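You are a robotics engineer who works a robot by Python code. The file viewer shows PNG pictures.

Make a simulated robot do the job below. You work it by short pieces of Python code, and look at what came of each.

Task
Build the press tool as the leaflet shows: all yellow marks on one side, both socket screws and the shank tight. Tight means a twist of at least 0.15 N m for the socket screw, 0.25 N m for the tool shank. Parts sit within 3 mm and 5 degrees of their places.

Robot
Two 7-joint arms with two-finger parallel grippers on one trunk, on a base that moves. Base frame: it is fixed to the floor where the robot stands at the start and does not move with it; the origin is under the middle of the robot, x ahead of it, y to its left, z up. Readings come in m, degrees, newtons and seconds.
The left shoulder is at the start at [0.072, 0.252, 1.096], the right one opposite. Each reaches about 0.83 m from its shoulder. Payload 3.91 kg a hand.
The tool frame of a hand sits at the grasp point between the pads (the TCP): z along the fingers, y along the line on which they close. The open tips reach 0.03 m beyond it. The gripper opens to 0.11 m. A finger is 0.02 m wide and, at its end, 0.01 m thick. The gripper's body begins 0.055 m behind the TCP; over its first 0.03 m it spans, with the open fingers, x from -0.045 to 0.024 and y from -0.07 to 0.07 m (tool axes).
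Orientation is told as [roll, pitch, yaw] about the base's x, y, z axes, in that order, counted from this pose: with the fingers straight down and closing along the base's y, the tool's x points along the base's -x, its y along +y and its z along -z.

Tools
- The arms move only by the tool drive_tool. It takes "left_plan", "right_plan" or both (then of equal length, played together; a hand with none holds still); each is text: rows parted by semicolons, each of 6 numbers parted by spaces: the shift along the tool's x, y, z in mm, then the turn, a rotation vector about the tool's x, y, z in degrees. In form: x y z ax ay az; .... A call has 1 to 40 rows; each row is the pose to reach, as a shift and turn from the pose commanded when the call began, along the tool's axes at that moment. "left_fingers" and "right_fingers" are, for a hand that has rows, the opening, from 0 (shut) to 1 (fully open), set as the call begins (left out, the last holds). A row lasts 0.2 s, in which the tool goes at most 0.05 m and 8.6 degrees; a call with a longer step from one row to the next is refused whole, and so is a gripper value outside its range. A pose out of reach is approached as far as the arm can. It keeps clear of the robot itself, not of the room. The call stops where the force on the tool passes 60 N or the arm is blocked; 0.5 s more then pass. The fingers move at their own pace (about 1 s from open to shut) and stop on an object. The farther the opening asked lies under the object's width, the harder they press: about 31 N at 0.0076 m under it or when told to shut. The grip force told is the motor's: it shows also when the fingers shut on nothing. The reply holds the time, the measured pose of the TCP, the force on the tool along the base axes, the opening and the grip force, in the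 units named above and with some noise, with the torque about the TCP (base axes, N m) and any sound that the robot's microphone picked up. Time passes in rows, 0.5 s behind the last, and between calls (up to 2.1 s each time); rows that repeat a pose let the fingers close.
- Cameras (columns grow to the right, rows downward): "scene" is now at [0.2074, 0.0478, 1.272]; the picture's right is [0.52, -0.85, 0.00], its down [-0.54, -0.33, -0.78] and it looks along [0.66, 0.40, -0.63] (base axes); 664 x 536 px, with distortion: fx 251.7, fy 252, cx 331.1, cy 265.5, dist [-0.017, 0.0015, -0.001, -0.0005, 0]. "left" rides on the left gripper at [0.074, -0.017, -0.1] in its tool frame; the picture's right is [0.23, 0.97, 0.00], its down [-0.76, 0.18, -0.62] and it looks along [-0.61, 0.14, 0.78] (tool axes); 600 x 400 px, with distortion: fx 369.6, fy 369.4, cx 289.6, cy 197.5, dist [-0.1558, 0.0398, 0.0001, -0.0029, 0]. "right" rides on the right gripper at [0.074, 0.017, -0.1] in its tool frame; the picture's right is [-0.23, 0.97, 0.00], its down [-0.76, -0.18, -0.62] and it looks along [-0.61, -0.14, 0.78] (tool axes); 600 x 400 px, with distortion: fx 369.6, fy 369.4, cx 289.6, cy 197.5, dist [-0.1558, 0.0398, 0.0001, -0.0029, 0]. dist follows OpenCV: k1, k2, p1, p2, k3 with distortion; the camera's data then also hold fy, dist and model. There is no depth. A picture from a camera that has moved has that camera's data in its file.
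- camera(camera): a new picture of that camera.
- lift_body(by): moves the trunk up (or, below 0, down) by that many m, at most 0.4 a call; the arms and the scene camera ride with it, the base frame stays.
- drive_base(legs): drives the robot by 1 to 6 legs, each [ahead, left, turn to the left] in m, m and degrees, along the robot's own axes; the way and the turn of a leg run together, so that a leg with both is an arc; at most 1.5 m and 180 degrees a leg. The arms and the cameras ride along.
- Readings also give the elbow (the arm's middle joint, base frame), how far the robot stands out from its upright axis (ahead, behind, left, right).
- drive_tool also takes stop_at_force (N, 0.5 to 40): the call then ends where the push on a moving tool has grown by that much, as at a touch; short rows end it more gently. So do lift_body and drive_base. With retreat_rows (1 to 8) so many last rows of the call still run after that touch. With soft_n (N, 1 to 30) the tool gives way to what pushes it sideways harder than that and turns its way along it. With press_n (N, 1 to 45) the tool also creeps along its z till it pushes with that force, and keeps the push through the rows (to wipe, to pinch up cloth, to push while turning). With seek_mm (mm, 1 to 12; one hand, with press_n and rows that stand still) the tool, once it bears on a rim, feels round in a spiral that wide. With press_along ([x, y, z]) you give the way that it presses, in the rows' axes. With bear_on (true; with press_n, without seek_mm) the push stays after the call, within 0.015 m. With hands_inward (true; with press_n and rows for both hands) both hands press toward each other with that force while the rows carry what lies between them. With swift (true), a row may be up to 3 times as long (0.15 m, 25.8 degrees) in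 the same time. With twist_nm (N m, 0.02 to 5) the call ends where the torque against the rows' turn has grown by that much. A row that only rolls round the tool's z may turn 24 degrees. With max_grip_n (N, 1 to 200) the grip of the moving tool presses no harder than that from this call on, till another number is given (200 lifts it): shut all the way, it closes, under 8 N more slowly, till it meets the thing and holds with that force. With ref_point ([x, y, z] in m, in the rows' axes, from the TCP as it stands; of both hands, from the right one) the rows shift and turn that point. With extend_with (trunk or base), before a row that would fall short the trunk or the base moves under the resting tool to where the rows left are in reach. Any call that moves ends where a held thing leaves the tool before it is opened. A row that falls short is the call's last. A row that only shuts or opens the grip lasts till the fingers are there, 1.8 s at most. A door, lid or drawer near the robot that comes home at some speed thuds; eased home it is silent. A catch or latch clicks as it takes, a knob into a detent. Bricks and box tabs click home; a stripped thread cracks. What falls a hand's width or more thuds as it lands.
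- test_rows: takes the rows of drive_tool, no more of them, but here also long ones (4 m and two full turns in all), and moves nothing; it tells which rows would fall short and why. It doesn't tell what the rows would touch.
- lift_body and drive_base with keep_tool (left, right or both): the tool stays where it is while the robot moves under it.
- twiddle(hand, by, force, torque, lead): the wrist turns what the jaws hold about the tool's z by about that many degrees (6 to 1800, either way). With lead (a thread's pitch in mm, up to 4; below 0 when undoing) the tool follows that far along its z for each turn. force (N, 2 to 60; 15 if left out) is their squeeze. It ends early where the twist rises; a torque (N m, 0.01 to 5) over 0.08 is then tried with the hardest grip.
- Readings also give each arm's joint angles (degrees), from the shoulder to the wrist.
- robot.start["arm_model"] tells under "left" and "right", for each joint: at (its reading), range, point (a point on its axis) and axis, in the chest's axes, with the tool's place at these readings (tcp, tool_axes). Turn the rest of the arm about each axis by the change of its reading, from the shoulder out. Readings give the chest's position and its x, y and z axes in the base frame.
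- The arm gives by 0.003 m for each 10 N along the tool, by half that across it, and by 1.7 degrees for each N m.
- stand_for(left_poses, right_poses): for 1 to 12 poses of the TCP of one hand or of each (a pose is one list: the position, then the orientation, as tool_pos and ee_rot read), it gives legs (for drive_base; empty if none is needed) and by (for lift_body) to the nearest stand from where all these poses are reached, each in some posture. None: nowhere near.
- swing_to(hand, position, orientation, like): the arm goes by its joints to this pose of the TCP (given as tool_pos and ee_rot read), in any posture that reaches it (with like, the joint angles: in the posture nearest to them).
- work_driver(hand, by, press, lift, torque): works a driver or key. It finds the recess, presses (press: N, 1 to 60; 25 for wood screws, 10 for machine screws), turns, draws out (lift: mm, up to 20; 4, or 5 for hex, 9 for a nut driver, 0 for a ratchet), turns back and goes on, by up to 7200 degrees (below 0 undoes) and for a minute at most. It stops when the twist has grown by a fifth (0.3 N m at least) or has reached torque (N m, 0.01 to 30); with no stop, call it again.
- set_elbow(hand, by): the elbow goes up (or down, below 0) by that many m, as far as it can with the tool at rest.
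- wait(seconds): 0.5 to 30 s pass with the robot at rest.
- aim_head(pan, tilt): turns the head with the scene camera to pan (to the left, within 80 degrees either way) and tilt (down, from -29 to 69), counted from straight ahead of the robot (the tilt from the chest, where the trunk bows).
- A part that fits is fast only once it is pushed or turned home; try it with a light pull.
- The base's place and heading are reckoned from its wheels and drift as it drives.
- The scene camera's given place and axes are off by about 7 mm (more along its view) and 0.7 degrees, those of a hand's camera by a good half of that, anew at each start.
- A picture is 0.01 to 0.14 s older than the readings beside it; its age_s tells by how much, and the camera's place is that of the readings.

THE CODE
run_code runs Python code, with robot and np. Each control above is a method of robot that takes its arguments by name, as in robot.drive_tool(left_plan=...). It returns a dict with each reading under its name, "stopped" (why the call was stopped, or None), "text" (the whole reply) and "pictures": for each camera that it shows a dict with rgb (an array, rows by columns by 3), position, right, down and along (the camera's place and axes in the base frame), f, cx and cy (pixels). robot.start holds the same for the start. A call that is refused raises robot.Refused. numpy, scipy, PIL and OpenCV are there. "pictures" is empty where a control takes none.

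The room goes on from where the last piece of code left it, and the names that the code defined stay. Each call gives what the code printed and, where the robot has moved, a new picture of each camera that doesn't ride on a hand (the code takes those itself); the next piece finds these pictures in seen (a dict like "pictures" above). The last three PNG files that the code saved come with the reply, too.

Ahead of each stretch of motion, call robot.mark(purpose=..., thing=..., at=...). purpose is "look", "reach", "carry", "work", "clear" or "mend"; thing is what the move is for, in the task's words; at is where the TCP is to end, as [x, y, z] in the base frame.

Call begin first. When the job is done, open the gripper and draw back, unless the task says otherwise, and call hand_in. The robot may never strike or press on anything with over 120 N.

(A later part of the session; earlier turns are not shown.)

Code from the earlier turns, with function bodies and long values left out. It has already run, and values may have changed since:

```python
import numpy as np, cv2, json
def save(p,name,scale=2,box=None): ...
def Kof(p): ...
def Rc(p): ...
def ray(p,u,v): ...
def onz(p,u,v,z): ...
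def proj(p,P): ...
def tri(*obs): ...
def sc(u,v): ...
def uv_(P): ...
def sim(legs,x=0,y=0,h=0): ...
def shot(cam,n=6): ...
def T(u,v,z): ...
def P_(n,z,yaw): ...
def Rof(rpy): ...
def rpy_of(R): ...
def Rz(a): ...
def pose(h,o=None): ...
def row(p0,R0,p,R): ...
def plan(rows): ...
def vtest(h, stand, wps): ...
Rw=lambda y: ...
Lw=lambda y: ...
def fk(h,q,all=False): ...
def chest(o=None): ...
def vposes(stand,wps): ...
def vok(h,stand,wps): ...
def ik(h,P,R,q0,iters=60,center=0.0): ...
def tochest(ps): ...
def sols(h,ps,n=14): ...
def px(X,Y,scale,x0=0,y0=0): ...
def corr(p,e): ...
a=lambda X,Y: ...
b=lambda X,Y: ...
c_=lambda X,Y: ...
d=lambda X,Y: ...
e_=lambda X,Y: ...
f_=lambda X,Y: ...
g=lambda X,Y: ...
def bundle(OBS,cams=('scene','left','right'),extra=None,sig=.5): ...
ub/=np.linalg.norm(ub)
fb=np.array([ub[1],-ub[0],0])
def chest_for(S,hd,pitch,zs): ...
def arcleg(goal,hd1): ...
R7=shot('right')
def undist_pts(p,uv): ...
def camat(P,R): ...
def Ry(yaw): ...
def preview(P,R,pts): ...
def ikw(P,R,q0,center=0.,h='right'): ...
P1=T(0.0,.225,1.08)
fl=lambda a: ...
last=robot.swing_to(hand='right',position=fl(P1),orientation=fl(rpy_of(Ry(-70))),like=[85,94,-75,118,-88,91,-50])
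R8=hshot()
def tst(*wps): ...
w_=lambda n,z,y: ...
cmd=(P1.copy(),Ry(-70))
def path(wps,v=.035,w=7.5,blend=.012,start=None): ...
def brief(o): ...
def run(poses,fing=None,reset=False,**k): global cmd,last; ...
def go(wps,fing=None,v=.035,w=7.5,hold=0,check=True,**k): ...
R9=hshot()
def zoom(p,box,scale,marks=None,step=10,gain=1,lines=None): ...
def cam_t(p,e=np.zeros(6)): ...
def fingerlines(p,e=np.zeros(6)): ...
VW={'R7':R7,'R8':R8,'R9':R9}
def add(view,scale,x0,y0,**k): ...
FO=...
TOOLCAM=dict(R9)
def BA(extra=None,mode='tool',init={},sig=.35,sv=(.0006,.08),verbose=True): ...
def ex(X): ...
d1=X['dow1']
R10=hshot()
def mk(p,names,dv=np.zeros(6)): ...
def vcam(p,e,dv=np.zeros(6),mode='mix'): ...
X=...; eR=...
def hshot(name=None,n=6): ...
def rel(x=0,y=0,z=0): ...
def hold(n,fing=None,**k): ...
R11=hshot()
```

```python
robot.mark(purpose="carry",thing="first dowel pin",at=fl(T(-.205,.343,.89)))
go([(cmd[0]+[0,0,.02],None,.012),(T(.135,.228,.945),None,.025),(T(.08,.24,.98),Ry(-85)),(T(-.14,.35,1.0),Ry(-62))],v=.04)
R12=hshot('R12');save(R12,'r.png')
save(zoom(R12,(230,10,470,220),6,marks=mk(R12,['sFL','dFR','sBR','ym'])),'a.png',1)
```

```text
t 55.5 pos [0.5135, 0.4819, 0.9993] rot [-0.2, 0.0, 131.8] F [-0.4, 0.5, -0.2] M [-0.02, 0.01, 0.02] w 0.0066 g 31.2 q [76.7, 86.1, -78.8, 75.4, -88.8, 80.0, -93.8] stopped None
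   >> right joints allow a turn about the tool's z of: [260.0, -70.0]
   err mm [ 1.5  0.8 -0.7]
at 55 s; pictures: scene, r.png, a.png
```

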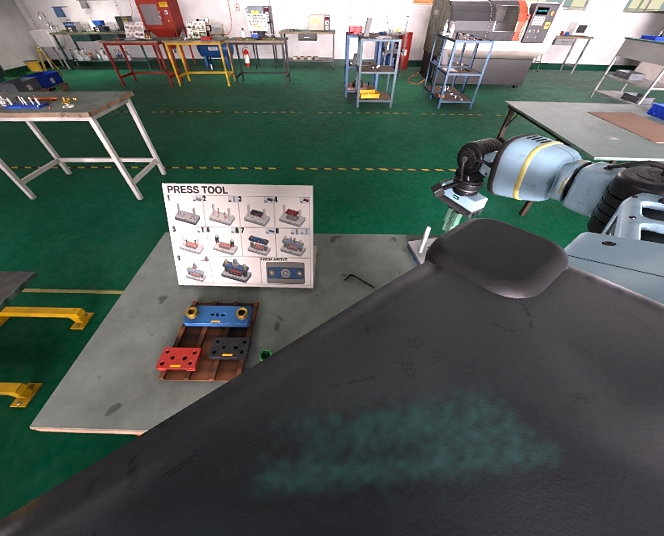

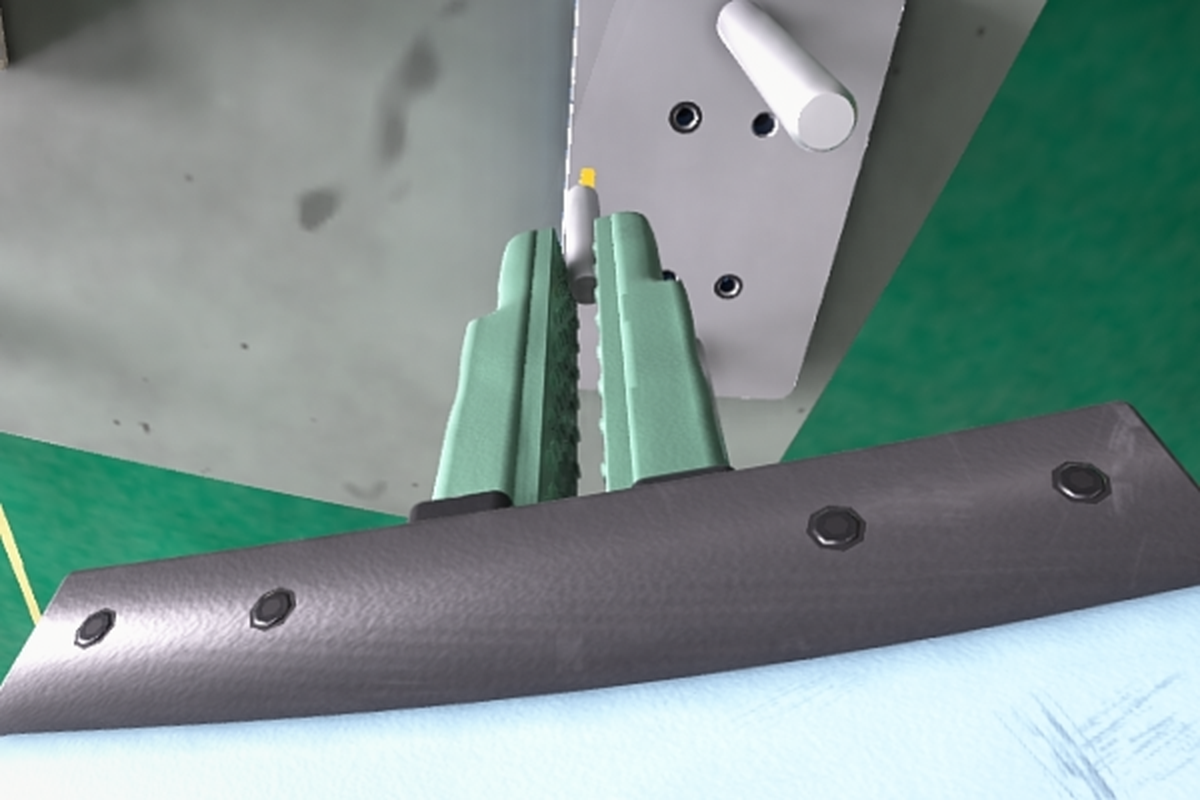

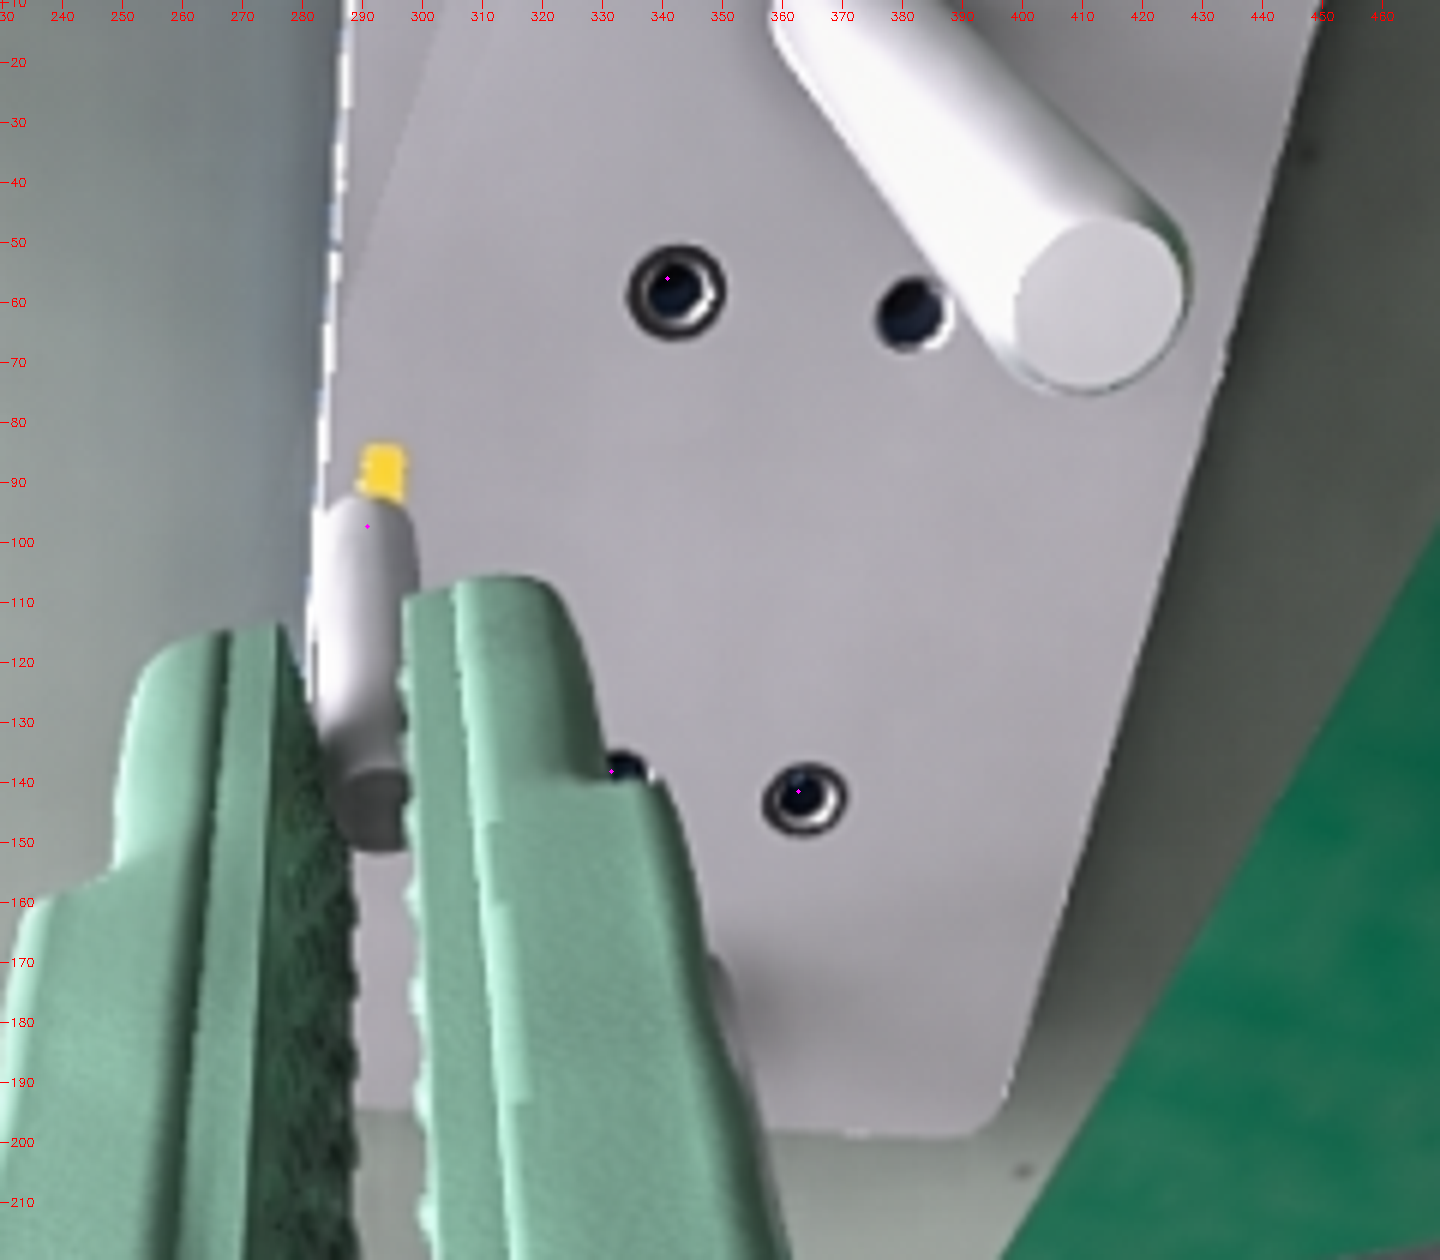

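```python
add('R12',6,230,10,sFL=(676,293),dBL=(914,315),sBR=(805,799),pil1=(1099,303))
add('R12',2,0,0,k3=(189,178),k4=(244,346));add('R8',2,0,0,k4=(550,471))
add('R7',8,0,30,dBL=(537,548),pil1=(437,743))
FO+=[(.0067,1,-1,px(281,624,6,230,10)),(.0067,1,1,px(404,595,6,230,10))]
def same(X,*ns): return [(X[n][2]-X[ns[0]][2])/.0002 for n in ns[1:] if n in X]
def ex(X):
    r=same(X,'h_dow1','h_p1','h_p2','h_dow2','h_scr1','h_scr2')+same(X,'sFL','dFR','sBR','dBL','ym')+same(X,'k1','k2','k3','k4')
    r+=list((X['sFL']+X['sBR']-X['dFR']-X['dBL'])[:2]/.0002)
    return np.array(r)
eR,fg,D,X=BA(ex,'mix')
def baseframe():
    global Bc,ub,fb,yawB
    Bc=(X['sFL']+X['sBR']+X['dFR']+X['dBL'])/4;ub=X['dFR']-X['sFL']+X['sBR']-X['dBL'];ub[2]=0;ub/=np.linalg.norm(ub);fb=np.array([ub[1],-ub[0],0]);yawB=np.degrees(np.arctan2(ub[1],ub[0]))
    print('Bc',Bc,'yaw',yawB,{n:(np.array([(X[n]-Bc)@ub,(X[n]-Bc)@fb,(X[n]-Bc)[2]])*1000).round(1) for n in('sFL','sBR','dFR','dBL','pil1','pil2','ym') if n in X})
baseframe()
TC_=lambda:cam_t(TOOLCAM,eR)
def circ(c,r,n=40): t=np.linspace(0,2*np.pi,n);return np.array(c)+np.c_[r*np.cos(t),r*np.sin(t),0*t]
print('dowel top in tool',onz(TC_(),*px(382,810,6,230,10),.0222))
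ls=[proj(TC_(),circ([0,0,z],r)) for z,r in((.0222,.003),(.0242,.004),(.061,.004),(.065,.004))]
ls+=[proj(vcam(R12,eR,D['R12']),circ(X[n],r)) for n,r in(('dBL',.0045),('sFL',.0057),('pil1',.0065))]
save(zoom(R12,(270,35,440,165),8,lines=ls),'a.png',1)
```

```text
cost 57.1 dof 66 e [-0.0017  0.0024  0.0008 -0.0087  0.0047 -0.0018] sd [0.0003 0.0019 0.0023 0.002  0.0017 0.0013] fing [0.0095 0.0009 0.0322] [0.0001 0.0001 0.003 ]
R7 [ 0.1 -0.1 -0.1] [-0.02 -0.02 -0.03]
R8 [0.1 0.4 0.7] [0.01 0.01 0.02]
R9 [-0.2 -0.2 -0.1] [-0.    0.01 -0.04]
R10 [-0.2  0.1 -0.3] [ 0.01 -0.01  0.01]
R12 [ 0.2 -0.1 -0.1] [ 0.01 -0.02  0.04]
dow1 [0.8321 0.4394 0.866 ] [0.161 0.233] [0.5 0.8 3.3]
h_dow1 [0.8322 0.4395 0.8395] [0.161 0.233] [0.5 0.6 3.2]
p1 [0.7787 0.427  0.8766] [0.106 0.233] [0.4 0.6 3.1]
h_p1 [0.7786 0.4272 0.8395] [0.106 0.234] [0.4 0.6 3.2]
p2 [0.7697 0.4656 0.877 ] [0.106 0.273] [0.4 0.7 3.1]
h_p2 [0.7696 0.4658 0.8395] [0.106 0.273] [0.4 0.8 3.2]
scr1 [0.8143 0.5166 0.8623] [0.162 0.312] [0.6 1.3 3.4]
scr2 [0.8059 0.556  0.8611] [0.163 0.352] [0.6 1.5 3.4]
k1 [0.564  0.4324 0.8184] [-0.101  0.29 ] [0.8 0.7 3.2]
k2 [0.5556 0.4463 0.8184] [-0.106  0.306] [0.8 0.7 3.2]
sFL [0.4758 0.4725 0.8419] [-0.177  0.35 ] [1.  0.8 3.4]
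dFR [0.4476 0.5331 0.8419] [-0.19   0.416] [1.2 1.1 3.4]
sBR [0.4222 0.5219 0.8419] [-0.217  0.411] [1.3 1.1 3.4]
ym [0.4918 0.5173 0.8419] [-0.151  0.39 ] [1.1 1.  3.4]
dow2 [0.8232 0.4777 0.8662] [0.161 0.272] [0.5 0.9 3.2]
h_dow2 [0.8232 0.4786 0.8395] [0.161 0.273] [0.5 0.8 3.2]
dBL [0.4502 0.461  0.842 ] [-0.205  0.345] [1.1 0.8 3.4]
pil1 [0.4774 0.4361 0.9428] [-0.184  0.315] [1.4 0.7 3.8]
k4 [0.594  0.6688 0.8184] [-0.015  0.513] [0.7 1.5 3.2]
Bc [0.449  0.4971 0.8419] yaw 114.84689900338338 {'sFL': array([-33.6,  14.1,  -0. ]), 'sBR': array([ 33.7, -13.9,  -0. ]), 'dFR': array([33.2, 13.9, -0. ]), 'dBL': array([-33.3, -14.1,   0. ]), 'pil1': array([-67.3,   0.1, 100.9]), 'ym': array([ 0.3, 47.3, -0. ])}
dowel top in tool [-0.      0.0003  0.0222]
at 55 s; pictures: a.png
```

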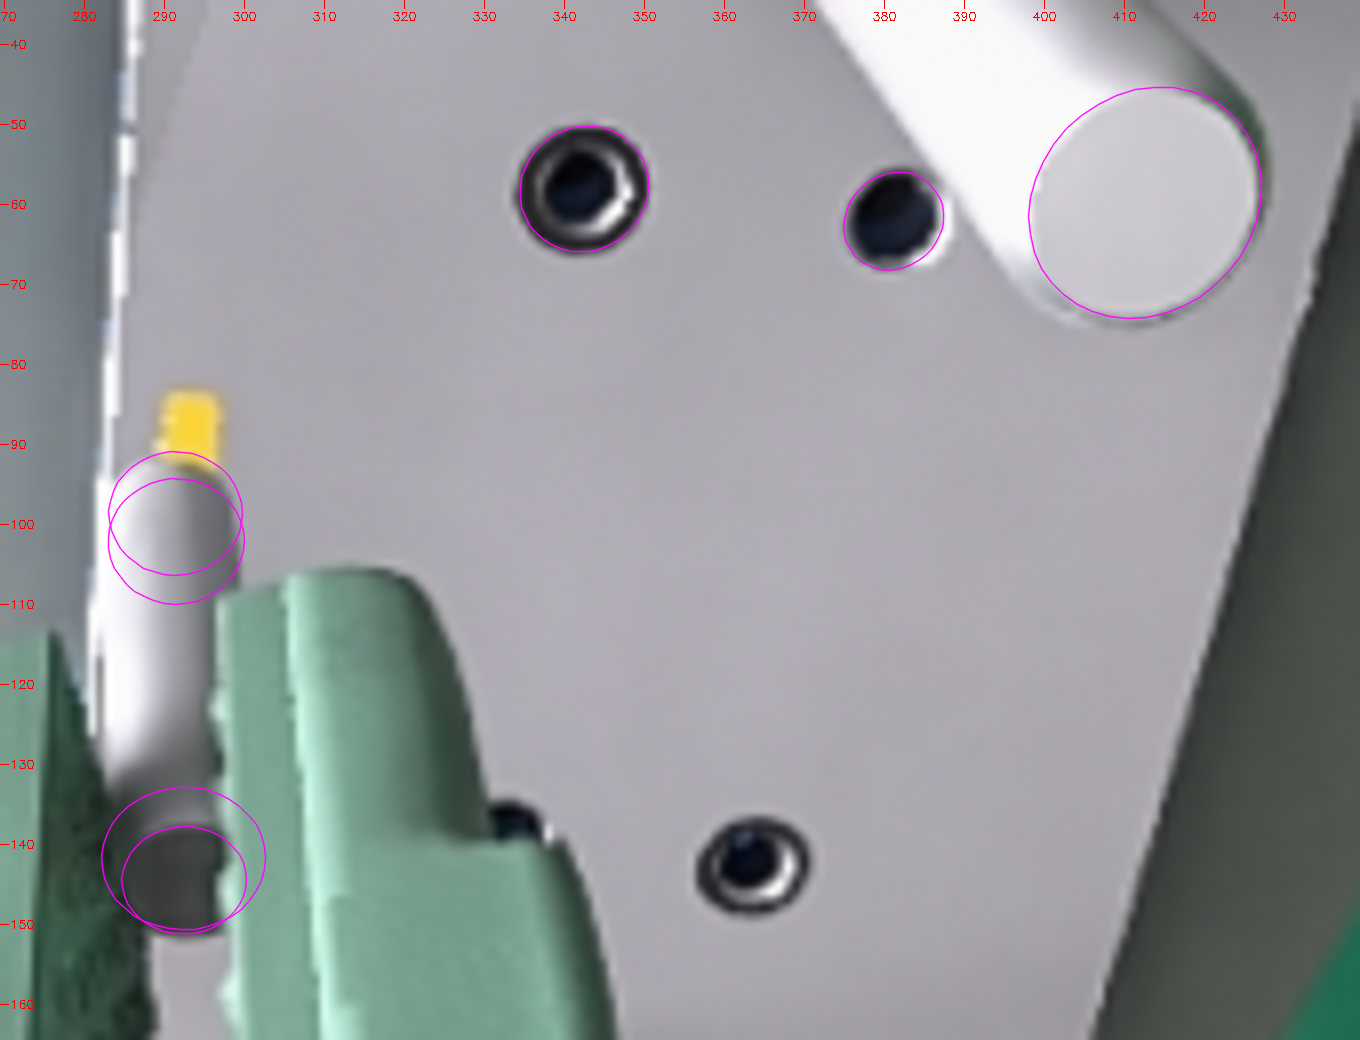

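```python
at=lambda P,z:np.r_[P[:2],z]
go([(at(X['dBL'],.965)+.008*ub,Ry(-70),.03),(at(X['dBL'],.917),None,.02)])
R13=hshot('R13')
def baselines(p,dv=np.zeros(6)): return [proj(vcam(p,eR,dv),circ(X[n],r)) for n,r in(('dBL',.0047),('dFR',.0047),('sFL',.0057),('sBR',.0057),('pil1',.0065))]
save(R13,'r.png');save(zoom(R13,(160,60,400,250),6,lines=baselines(R13)),'a.png',1)
```

```text
t 57.2 pos [0.4509, 0.4617, 0.9167] rot [0.2, -0.3, 124.1] F [-0.3, -0.1, -0.3] M [0.02, -0.01, 0.0] w 0.0066 g 31.4 q [73.7, 67.1, -83.1, 42.9, -85.1, 72.4, -100.6] stopped None
   >> right joints allow a turn about the tool's z of: [270.0, -70.0]
   err mm [ 0.7  0.7 -0.3]
at 57 s; pictures: scene, r.png, a.png
```

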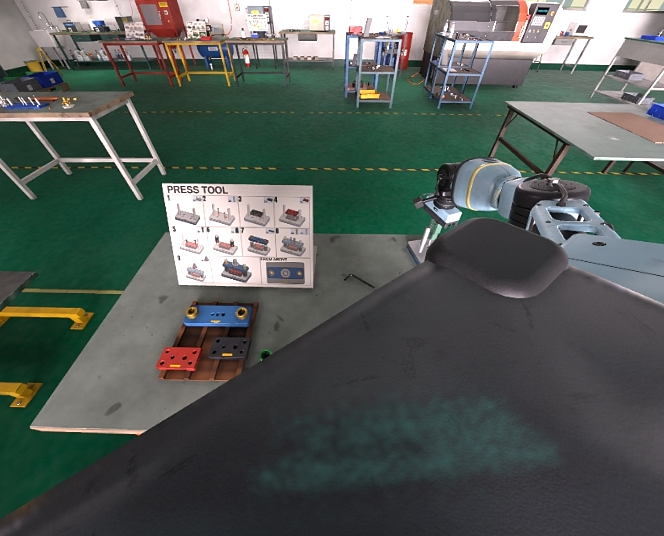

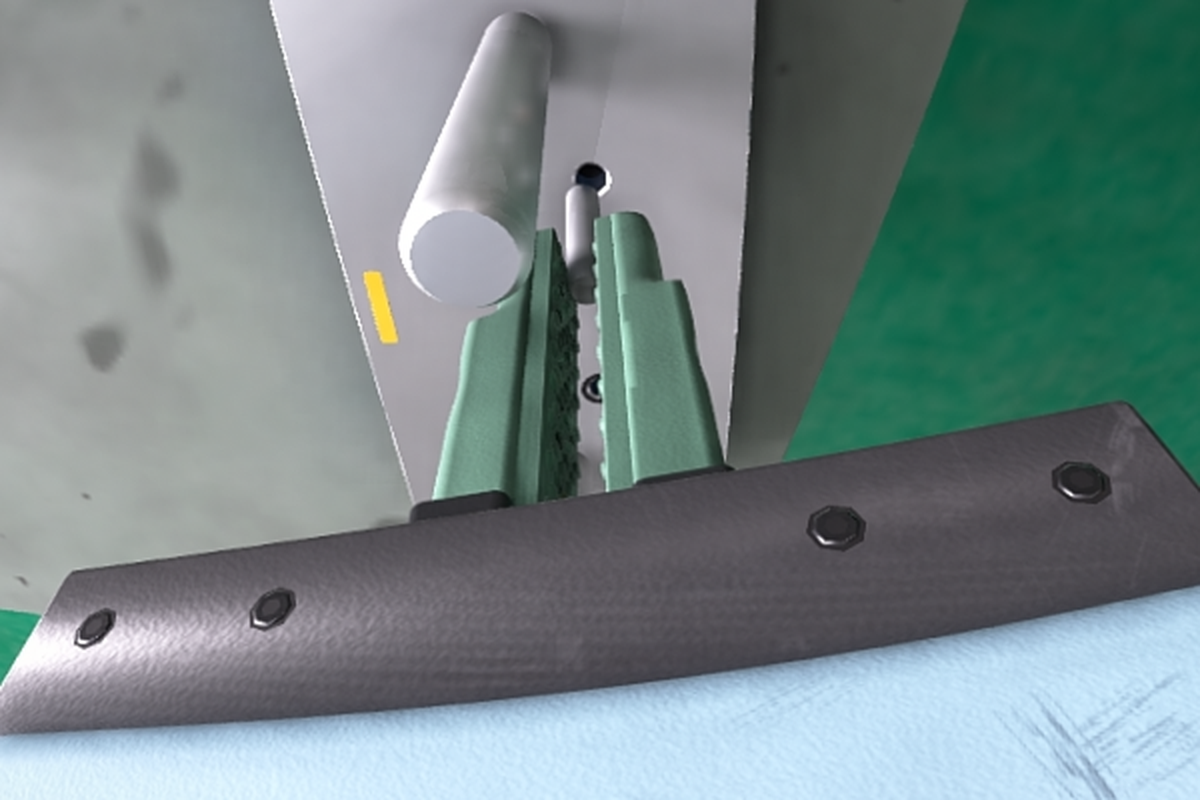

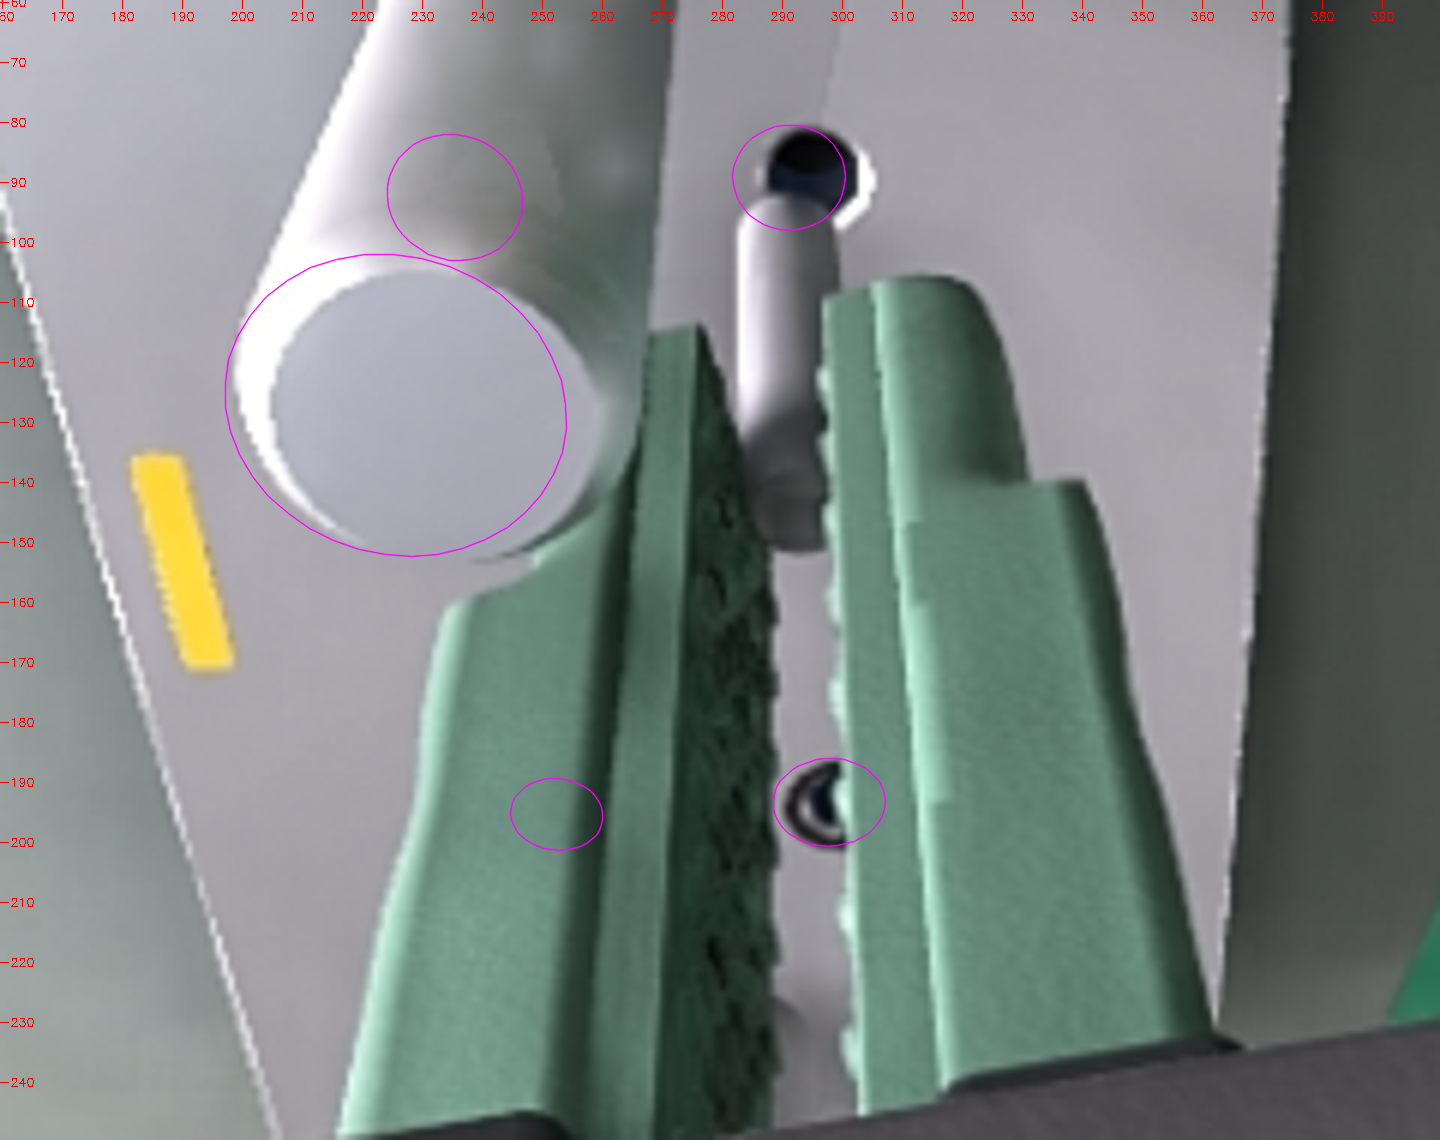

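```python
add('R13',6,160,60,dBL=(814,180),pil1=(436,414),ym=(181,562),sBR=(837,805))
add('R13',2,0,0,k4=(86,496),k5=(783,68));add('R12',6,230,10,k5=(1306,152))
def ex(X):
    r=same(X,'h_dow1','h_p1','h_p2','h_dow2','h_scr1','h_scr2')+same(X,'sFL','dFR','sBR','dBL','ym')+same(X,'k1','k2','k3','k4','k5')
    return np.array(r)
eR,fg,D,X=BA(ex,'mix',verbose=False);baseframe()
print({v:(D[v][:3]*1000).round(1) for v in D})
def intool(v,Pw):
    P,R=vcam(VW[v],eR,D[v])['tool'];return R.T@(np.array(Pw)-P)
def truepose(v): return vcam(VW[v],eR,D[v])['tool']
print(intool('R13',X['dBL']),intool('R13',X['pil1']))
```

```text
cost 29.0 dof 76 e [-0.0017  0.0024  0.0008 -0.0089  0.0047 -0.002 ] sd [0.0002 0.0018 0.0023 0.0017 0.0015 0.0012] fing [0.0095 0.0009 0.0321] [0.0001 0.0001 0.003 ]
Bc [0.4473 0.4976 0.8402] yaw 115.22591666099618 {'sFL': array([-33.7,  14.6,  -0. ]), 'sBR': array([ 34.2, -12.9,   0. ]), 'dFR': array([33. , 12.9, -0. ]), 'dBL': array([-33.5, -14.6,  -0. ]), 'pil1': array([-67.7,   0.1, 101.5]), 'ym': array([-0.1, 47.7, -0. ])}
{'R7': array([ 0.1, -0.1, -0.1]), 'R8': array([0. , 0.2, 0.7]), 'R9': array([-0.2, -0.2, -0.3]), 'R10': array([-0.1,  0.1, -0.4]), 'R12': array([-0.2,  0.1,  0.1]), 'R13': array([0.4, 0. , 0. ])}
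[-0.0007  0.0019  0.077 ] [ 0.0349 -0.007  -0.0247]
at 57 s; pictures: none, as the robot has not moved
```

```python
a0=rel(-.0007,.0019,.008)
go([(a0,None,.005),(a0-[0,0,.024],None,.003)],stop_at_force=6)
R14=hshot();save(zoom(R14,(160,60,400,250),5),'a.png',1)
```

```text
t 59.6 pos [0.4488, 0.4609, 0.8956] rot [0.0, -0.2, 124.2] F [2.3, 1.4, 2.7] M [0.06, -0.11, -0.02] w 0.0066 g 31.0 q [71.4, 63.5, -82.7, 36.7, -83.7, 70.8, -103.7] stopped stopped in row 10 (right hand): the force on the tool changed by as much as was asked; the commanded pose now lies on the row's line, as far along as the tool got
   >> right joints allow a turn about the tool's z of: [270.0, -60.0]
   >> stopped in row 10 (right hand): the force on the tool changed by as much as was asked; the commanded pose now lies on the row's line, as far along as the tool got
at 60 s; pictures: scene, a.png
```

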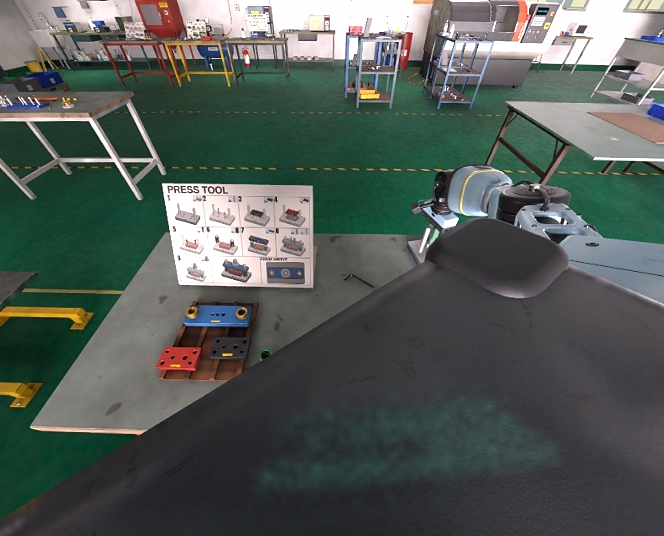

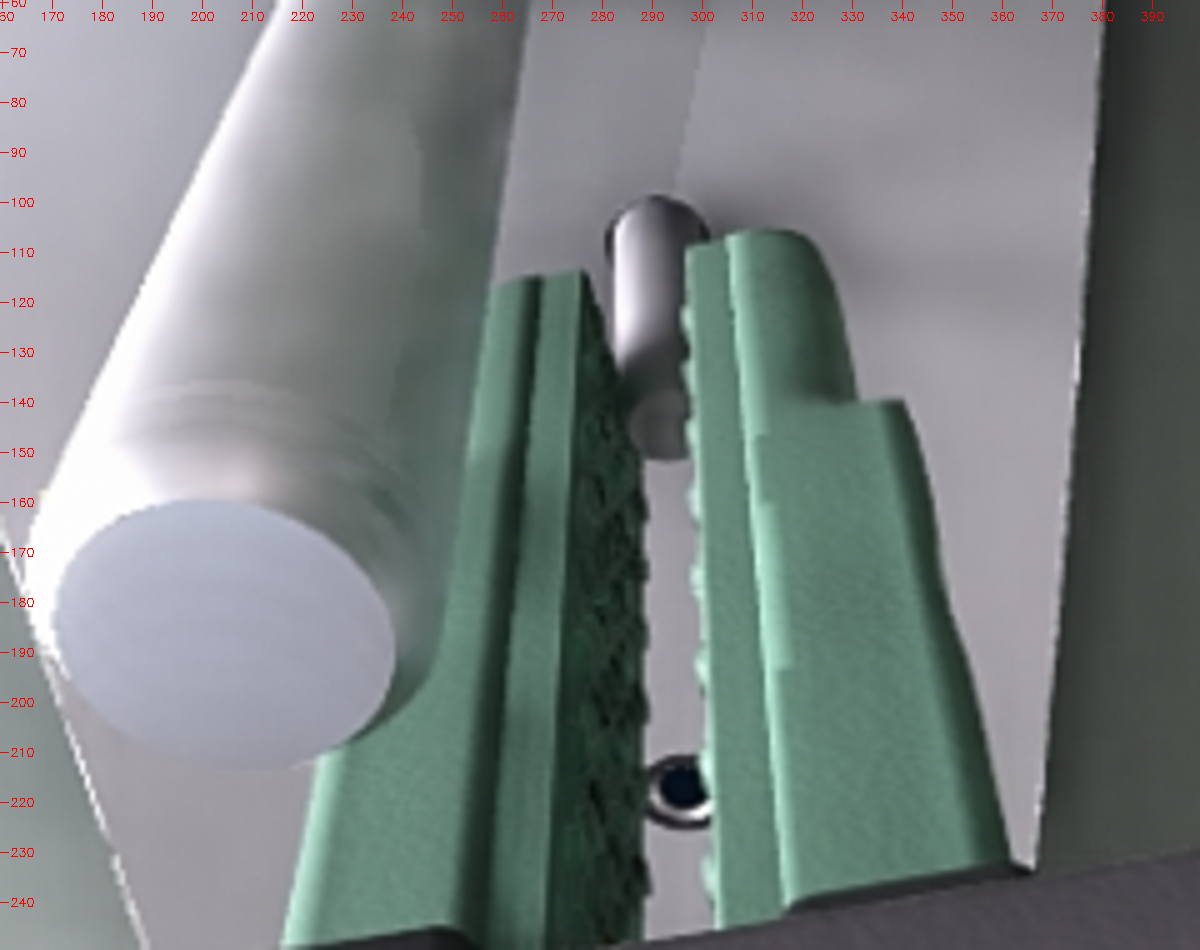

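```python
print(a0)
cmd=(at(a0,last['right_tool_pos'][2]),Ry(-70))
robot.mark(purpose="work",thing="first dowel pin",at=fl(cmd[0]))
hold(7,press_n=20)
R15=hshot();save(zoom(R15,(160,60,400,250),5),'a.png',1)
```

```text
[0.4483 0.4605 0.909 ]
t 61.2 pos [0.4478, 0.461, 0.8914] rot [0.2, -0.2, 123.9] F [1.5, -0.7, 16.6] M [0.03, -0.04, 0.0] w 0.0067 g 31.1 q [70.9, 62.6, -82.4, 34.9, -83.3, 70.4, -104.7] stopped None
   >> left_mean force: [0.04, 0.14, 0.04]
   >> right_mean force: [0.94, -0.19, 15.05]
   >> right joints allow a turn about the tool's z of: [270.0, -60.0]
at 61 s; pictures: scene, a.png
```

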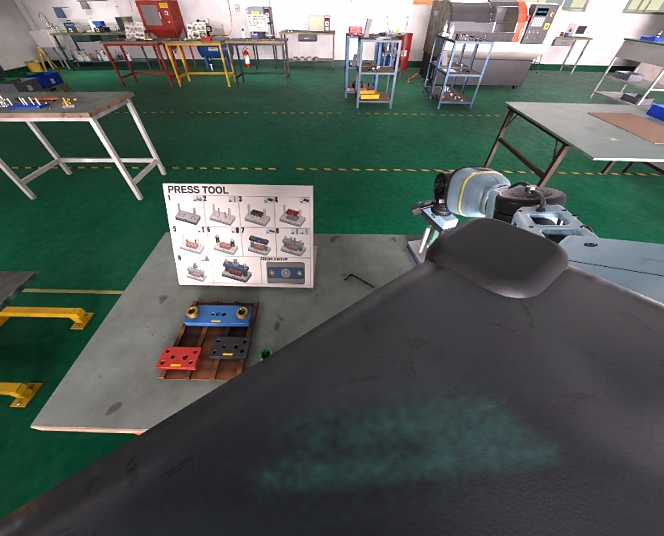

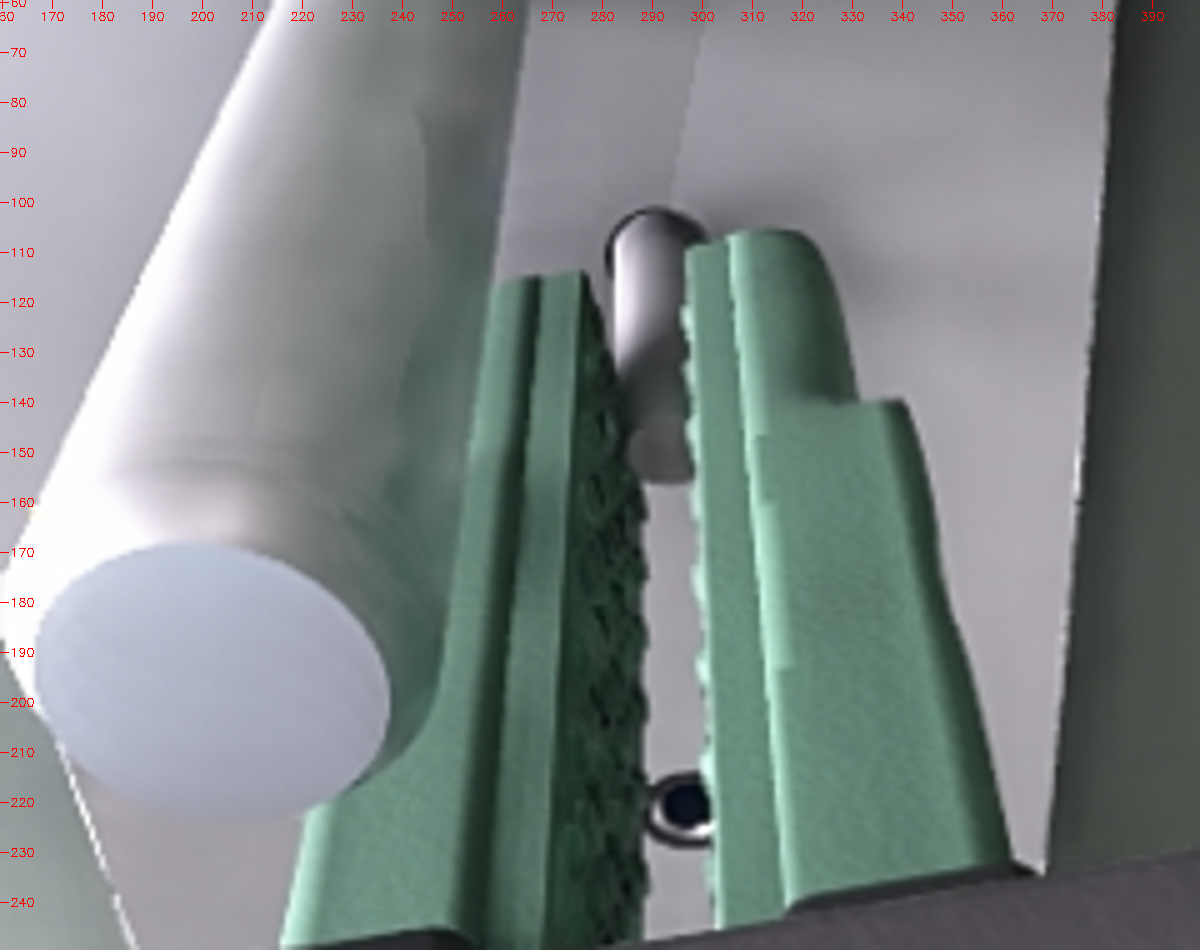

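```python
cmd=(at(a0,last['right_tool_pos'][2]),Ry(-70));A_dBL=a0.copy()
def leave(fing,wps,v=.04,**k):
    ps=[cmd]+path(wps,v)
    t=robot.test_rows(right_plan=plan([row(*cmd,P,R) for P,R in ps]))['text']
    if 'every row' not in t: raise RuntimeError(t)
    return run(ps,fing,**k)
robot.mark(purpose="clear",thing="first dowel pin",at=fl(at(a0,.97)))
leave(.022,[(at(a0,.92),None,.02),(at(a0,.985)+.012*ub,None)])
robot.mark(purpose="reach",thing="second dowel pin",at=fl(at(X['dow2'],.889)))
go([(T(.07,.265,.985),Ry(-88)),(T(.135,.27,.945),Ry(-90),.03),(at(X['dow2'],.912),None,.02)],v=.045)
R16=hshot('R16');save(zoom(R16,(200,10,470,220),5,marks=mk(R16,['dow2','h_dow2','h_dow1','p1','p2','scr1'])),'a.png',1)
```

```text
t 63.9 pos [0.4439, 0.4728, 0.9785] rot [-0.1, 0.2, 124.1] F [0.4, 0.4, -0.2] M [0.01, 0.01, -0.02] w 0.0215 g 0.0 q [80.3, 70.3, -81.3, 44.9, -88.4, 80.3, -101.2] stopped None
   >> right joints allow a turn about the tool's z of: [270.0, -70.0]
   err mm [ 0.8  1.5 -6.5]
t 66.8 pos [0.8223, 0.4797, 0.904] rot [0.0, 0.3, 104.1] F [0.2, -0.2, -0.7] M [0.0, 0.01, -0.04] w 0.0215 g 0.2 q [63.9, 105.4, -102.9, 138.9, -122.5, 54.4, -11.9] stopped None
   >> right joints allow a turn about the tool's z of: [190.0, -160.0]
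   err mm [-1.   1.8 -8. ]
at 67 s; pictures: scene, a.png
```

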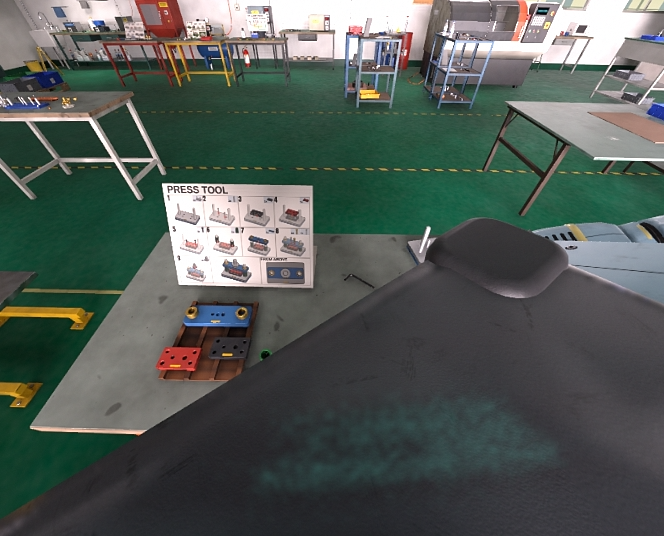

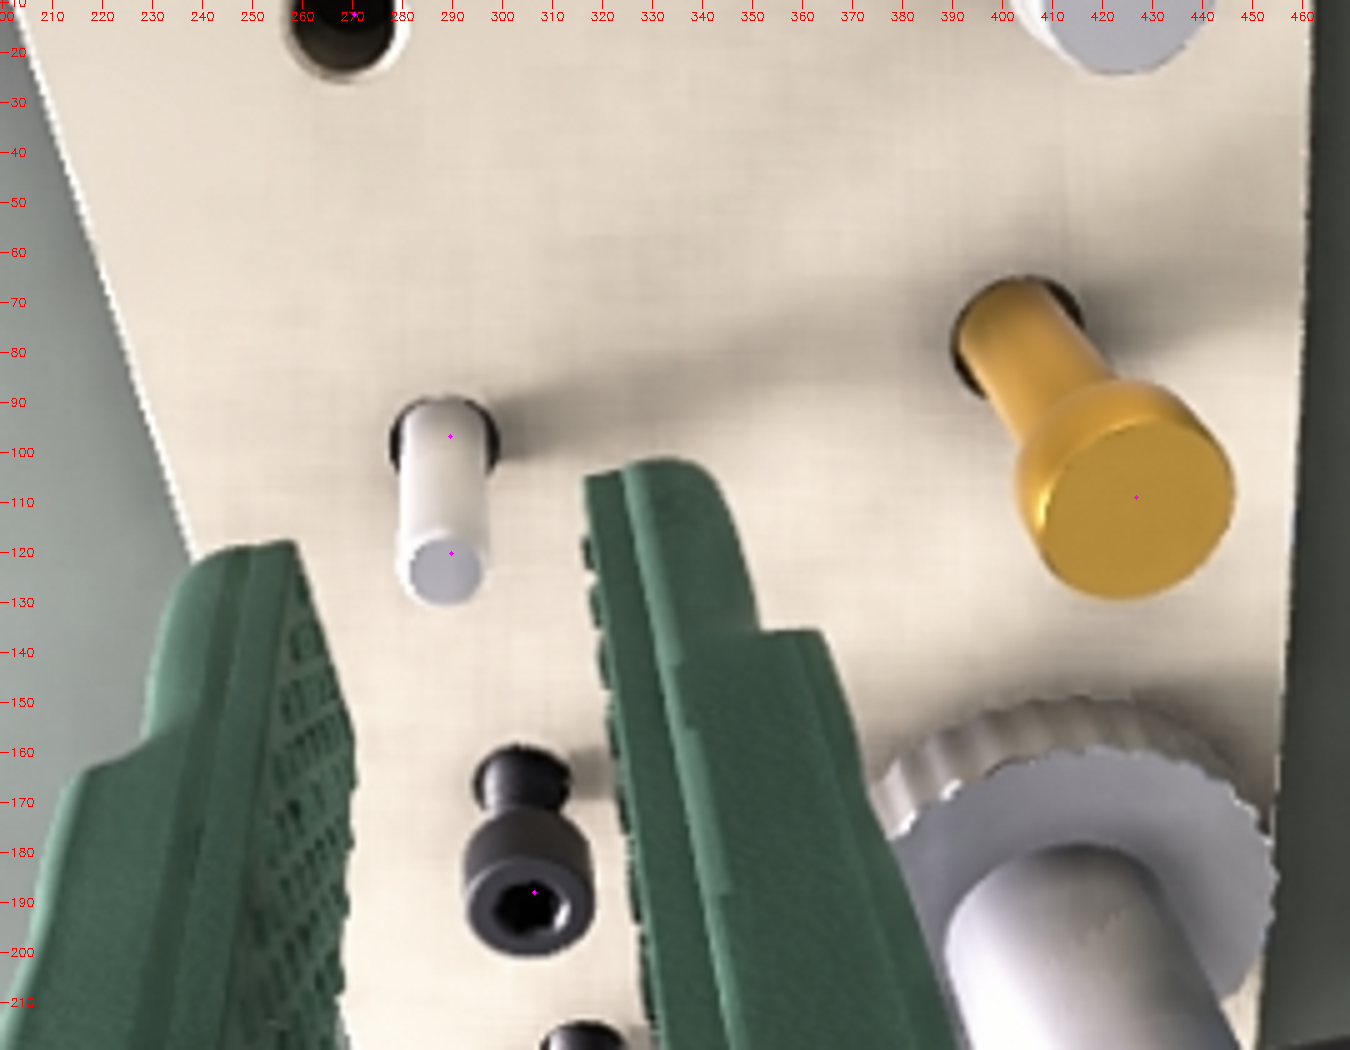

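```python
cmd=(cmd[0]+[0,.0007,-.0073],cmd[1]);R16['cmd']=cmd[0].copy()
add('R16',5,200,10,dow2=(445,571),h_dow2=(444,444),p2=(1133,510),h_p2=(1018,338),scr1=(531,908),h_scr1=(521,783))
eR,fg,D,X=BA(ex,'mix',verbose=False);print(D['R16'])
t=intool('R16',X['dow2']);t2=intool('R16',X['h_dow2']);print(t,t2)
assert np.abs(t[:2]).max()<.003
go([(rel(t[0],(t[1]+t2[1])/2,t[2]-.0222),None,.01)])
hold(1,0.)
R17=hshot();save(zoom(R17,(200,60,440,250),5),'a.png',1)
```

```text
cost 40.6 dof 88 e [-0.0017  0.0024  0.0008 -0.0089  0.0046 -0.0021] sd [0.0002 0.0018 0.0023 0.0017 0.0015 0.0012] fing [0.0095 0.0009 0.0321] [0.0001 0.0001 0.0029]
[-0.0004 -0.0002  0.     -0.0003  0.0001 -0.0002]
[ 0.0006 -0.0014  0.0389] [ 0.0002 -0.0015  0.0653]
t 67.7 pos [0.8245, 0.4793, 0.8879] rot [-0.1, 0.2, 104.1] F [0.3, 0.3, 0.2] M [0.01, -0.02, 0.0] w 0.0215 g 0.1 q [62.8, 102.9, -104.9, 137.3, -125.6, 52.6, -9.4] stopped None
   >> right joints allow a turn about the tool's z of: [190.0, -170.0]
   err mm [-0.3  0.9 -0.1]
t 68.2 pos [0.8245, 0.4794, 0.8879] rot [-0.1, 0.2, 104.1] F [0.0, 0.2, 0.8] M [0.0, -0.02, -0.02] w 0.0066 g 31.4 q [62.8, 102.9, -104.9, 137.3, -125.6, 52.6, -9.4] stopped None
   >> left_mean force: [-0.16, -0.04, 0.03]
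   >> right_mean force: [-0.09, -0.15, -0.08]
   >> right joints allow a turn about the tool's z of: [190.0, -170.0]
   err mm [-0.3  1.  -0.1]
at 68 s; pictures: scene, a.png
```

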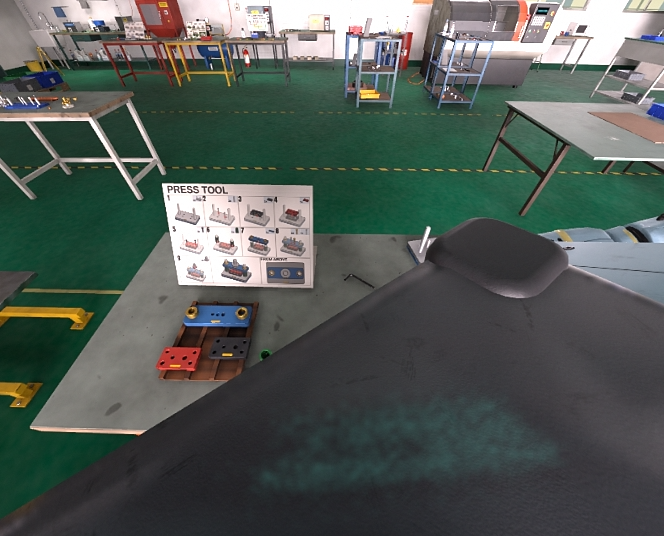

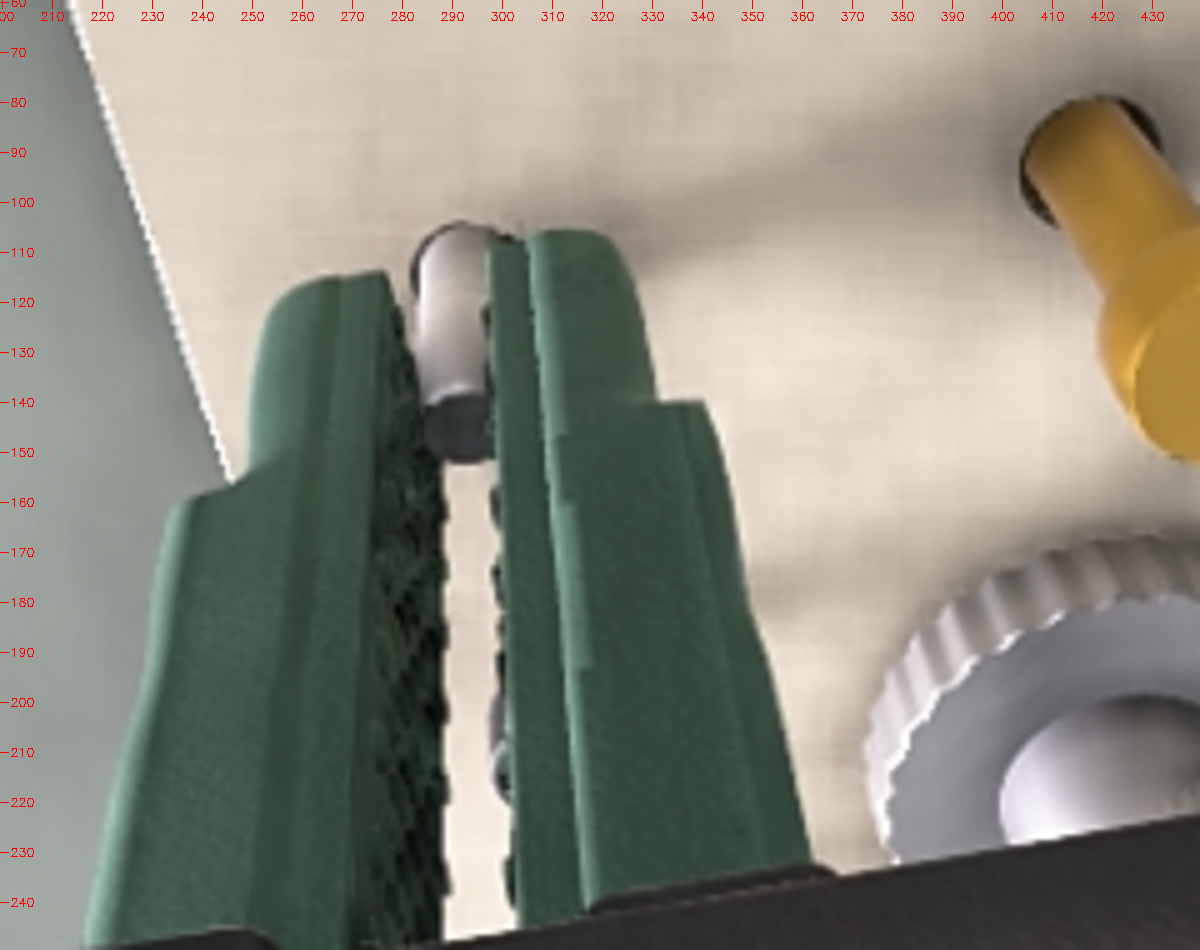

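```python
robot.mark(purpose="carry",thing="second dowel pin",at=fl(at(X['dFR'],.895)))
go([(cmd[0]+[0,0,.022],None,.012),(T(.14,.272,.953),None,.025),(T(.08,.285,.985),Ry(-88)),(at(X['dFR'],.995)+.02*fb-.012*ub,Ry(-79))],v=.04)
R18=hshot('R18')
go([(at(X['dFR'],.95)-.003*ub,None,.025),(at(X['dFR'],.916),None,.02)])
R19=hshot('R19')
save(zoom(R18,(190,0,430,240),5,lines=baselines(R18)),'b.png',1);save(zoom(R19,(160,0,400,200),6,lines=baselines(R19)),'a.png',1)
```

```text
t 71.5 pos [0.4701, 0.5308, 0.9943] rot [0.1, 0.1, 115.0] F [0.0, 0.3, -0.3] M [-0.01, -0.01, -0.01] w 0.0065 g 30.8 q [74.7, 82.0, -76.2, 57.2, -87.5, 80.5, -91.3] stopped None
   >> right joints allow a turn about the tool's z of: [260.0, -80.0]
   err mm [ 2.   0.1 -0.7]
t 72.8 pos [0.4457, 0.5338, 0.9156] rot [0.1, 0.2, 114.9] F [0.3, 0.4, 0.6] M [0.01, 0.02, 0.0] w 0.0065 g 31.2 q [67.6, 70.0, -76.6, 36.0, -83.2, 72.9, -102.2] stopped None
   >> right joints allow a turn about the tool's z of: [270.0, -70.0]
   err mm [ 0.8  0.8 -0.4]
at 73 s; pictures: scene, b.png, a.png
```

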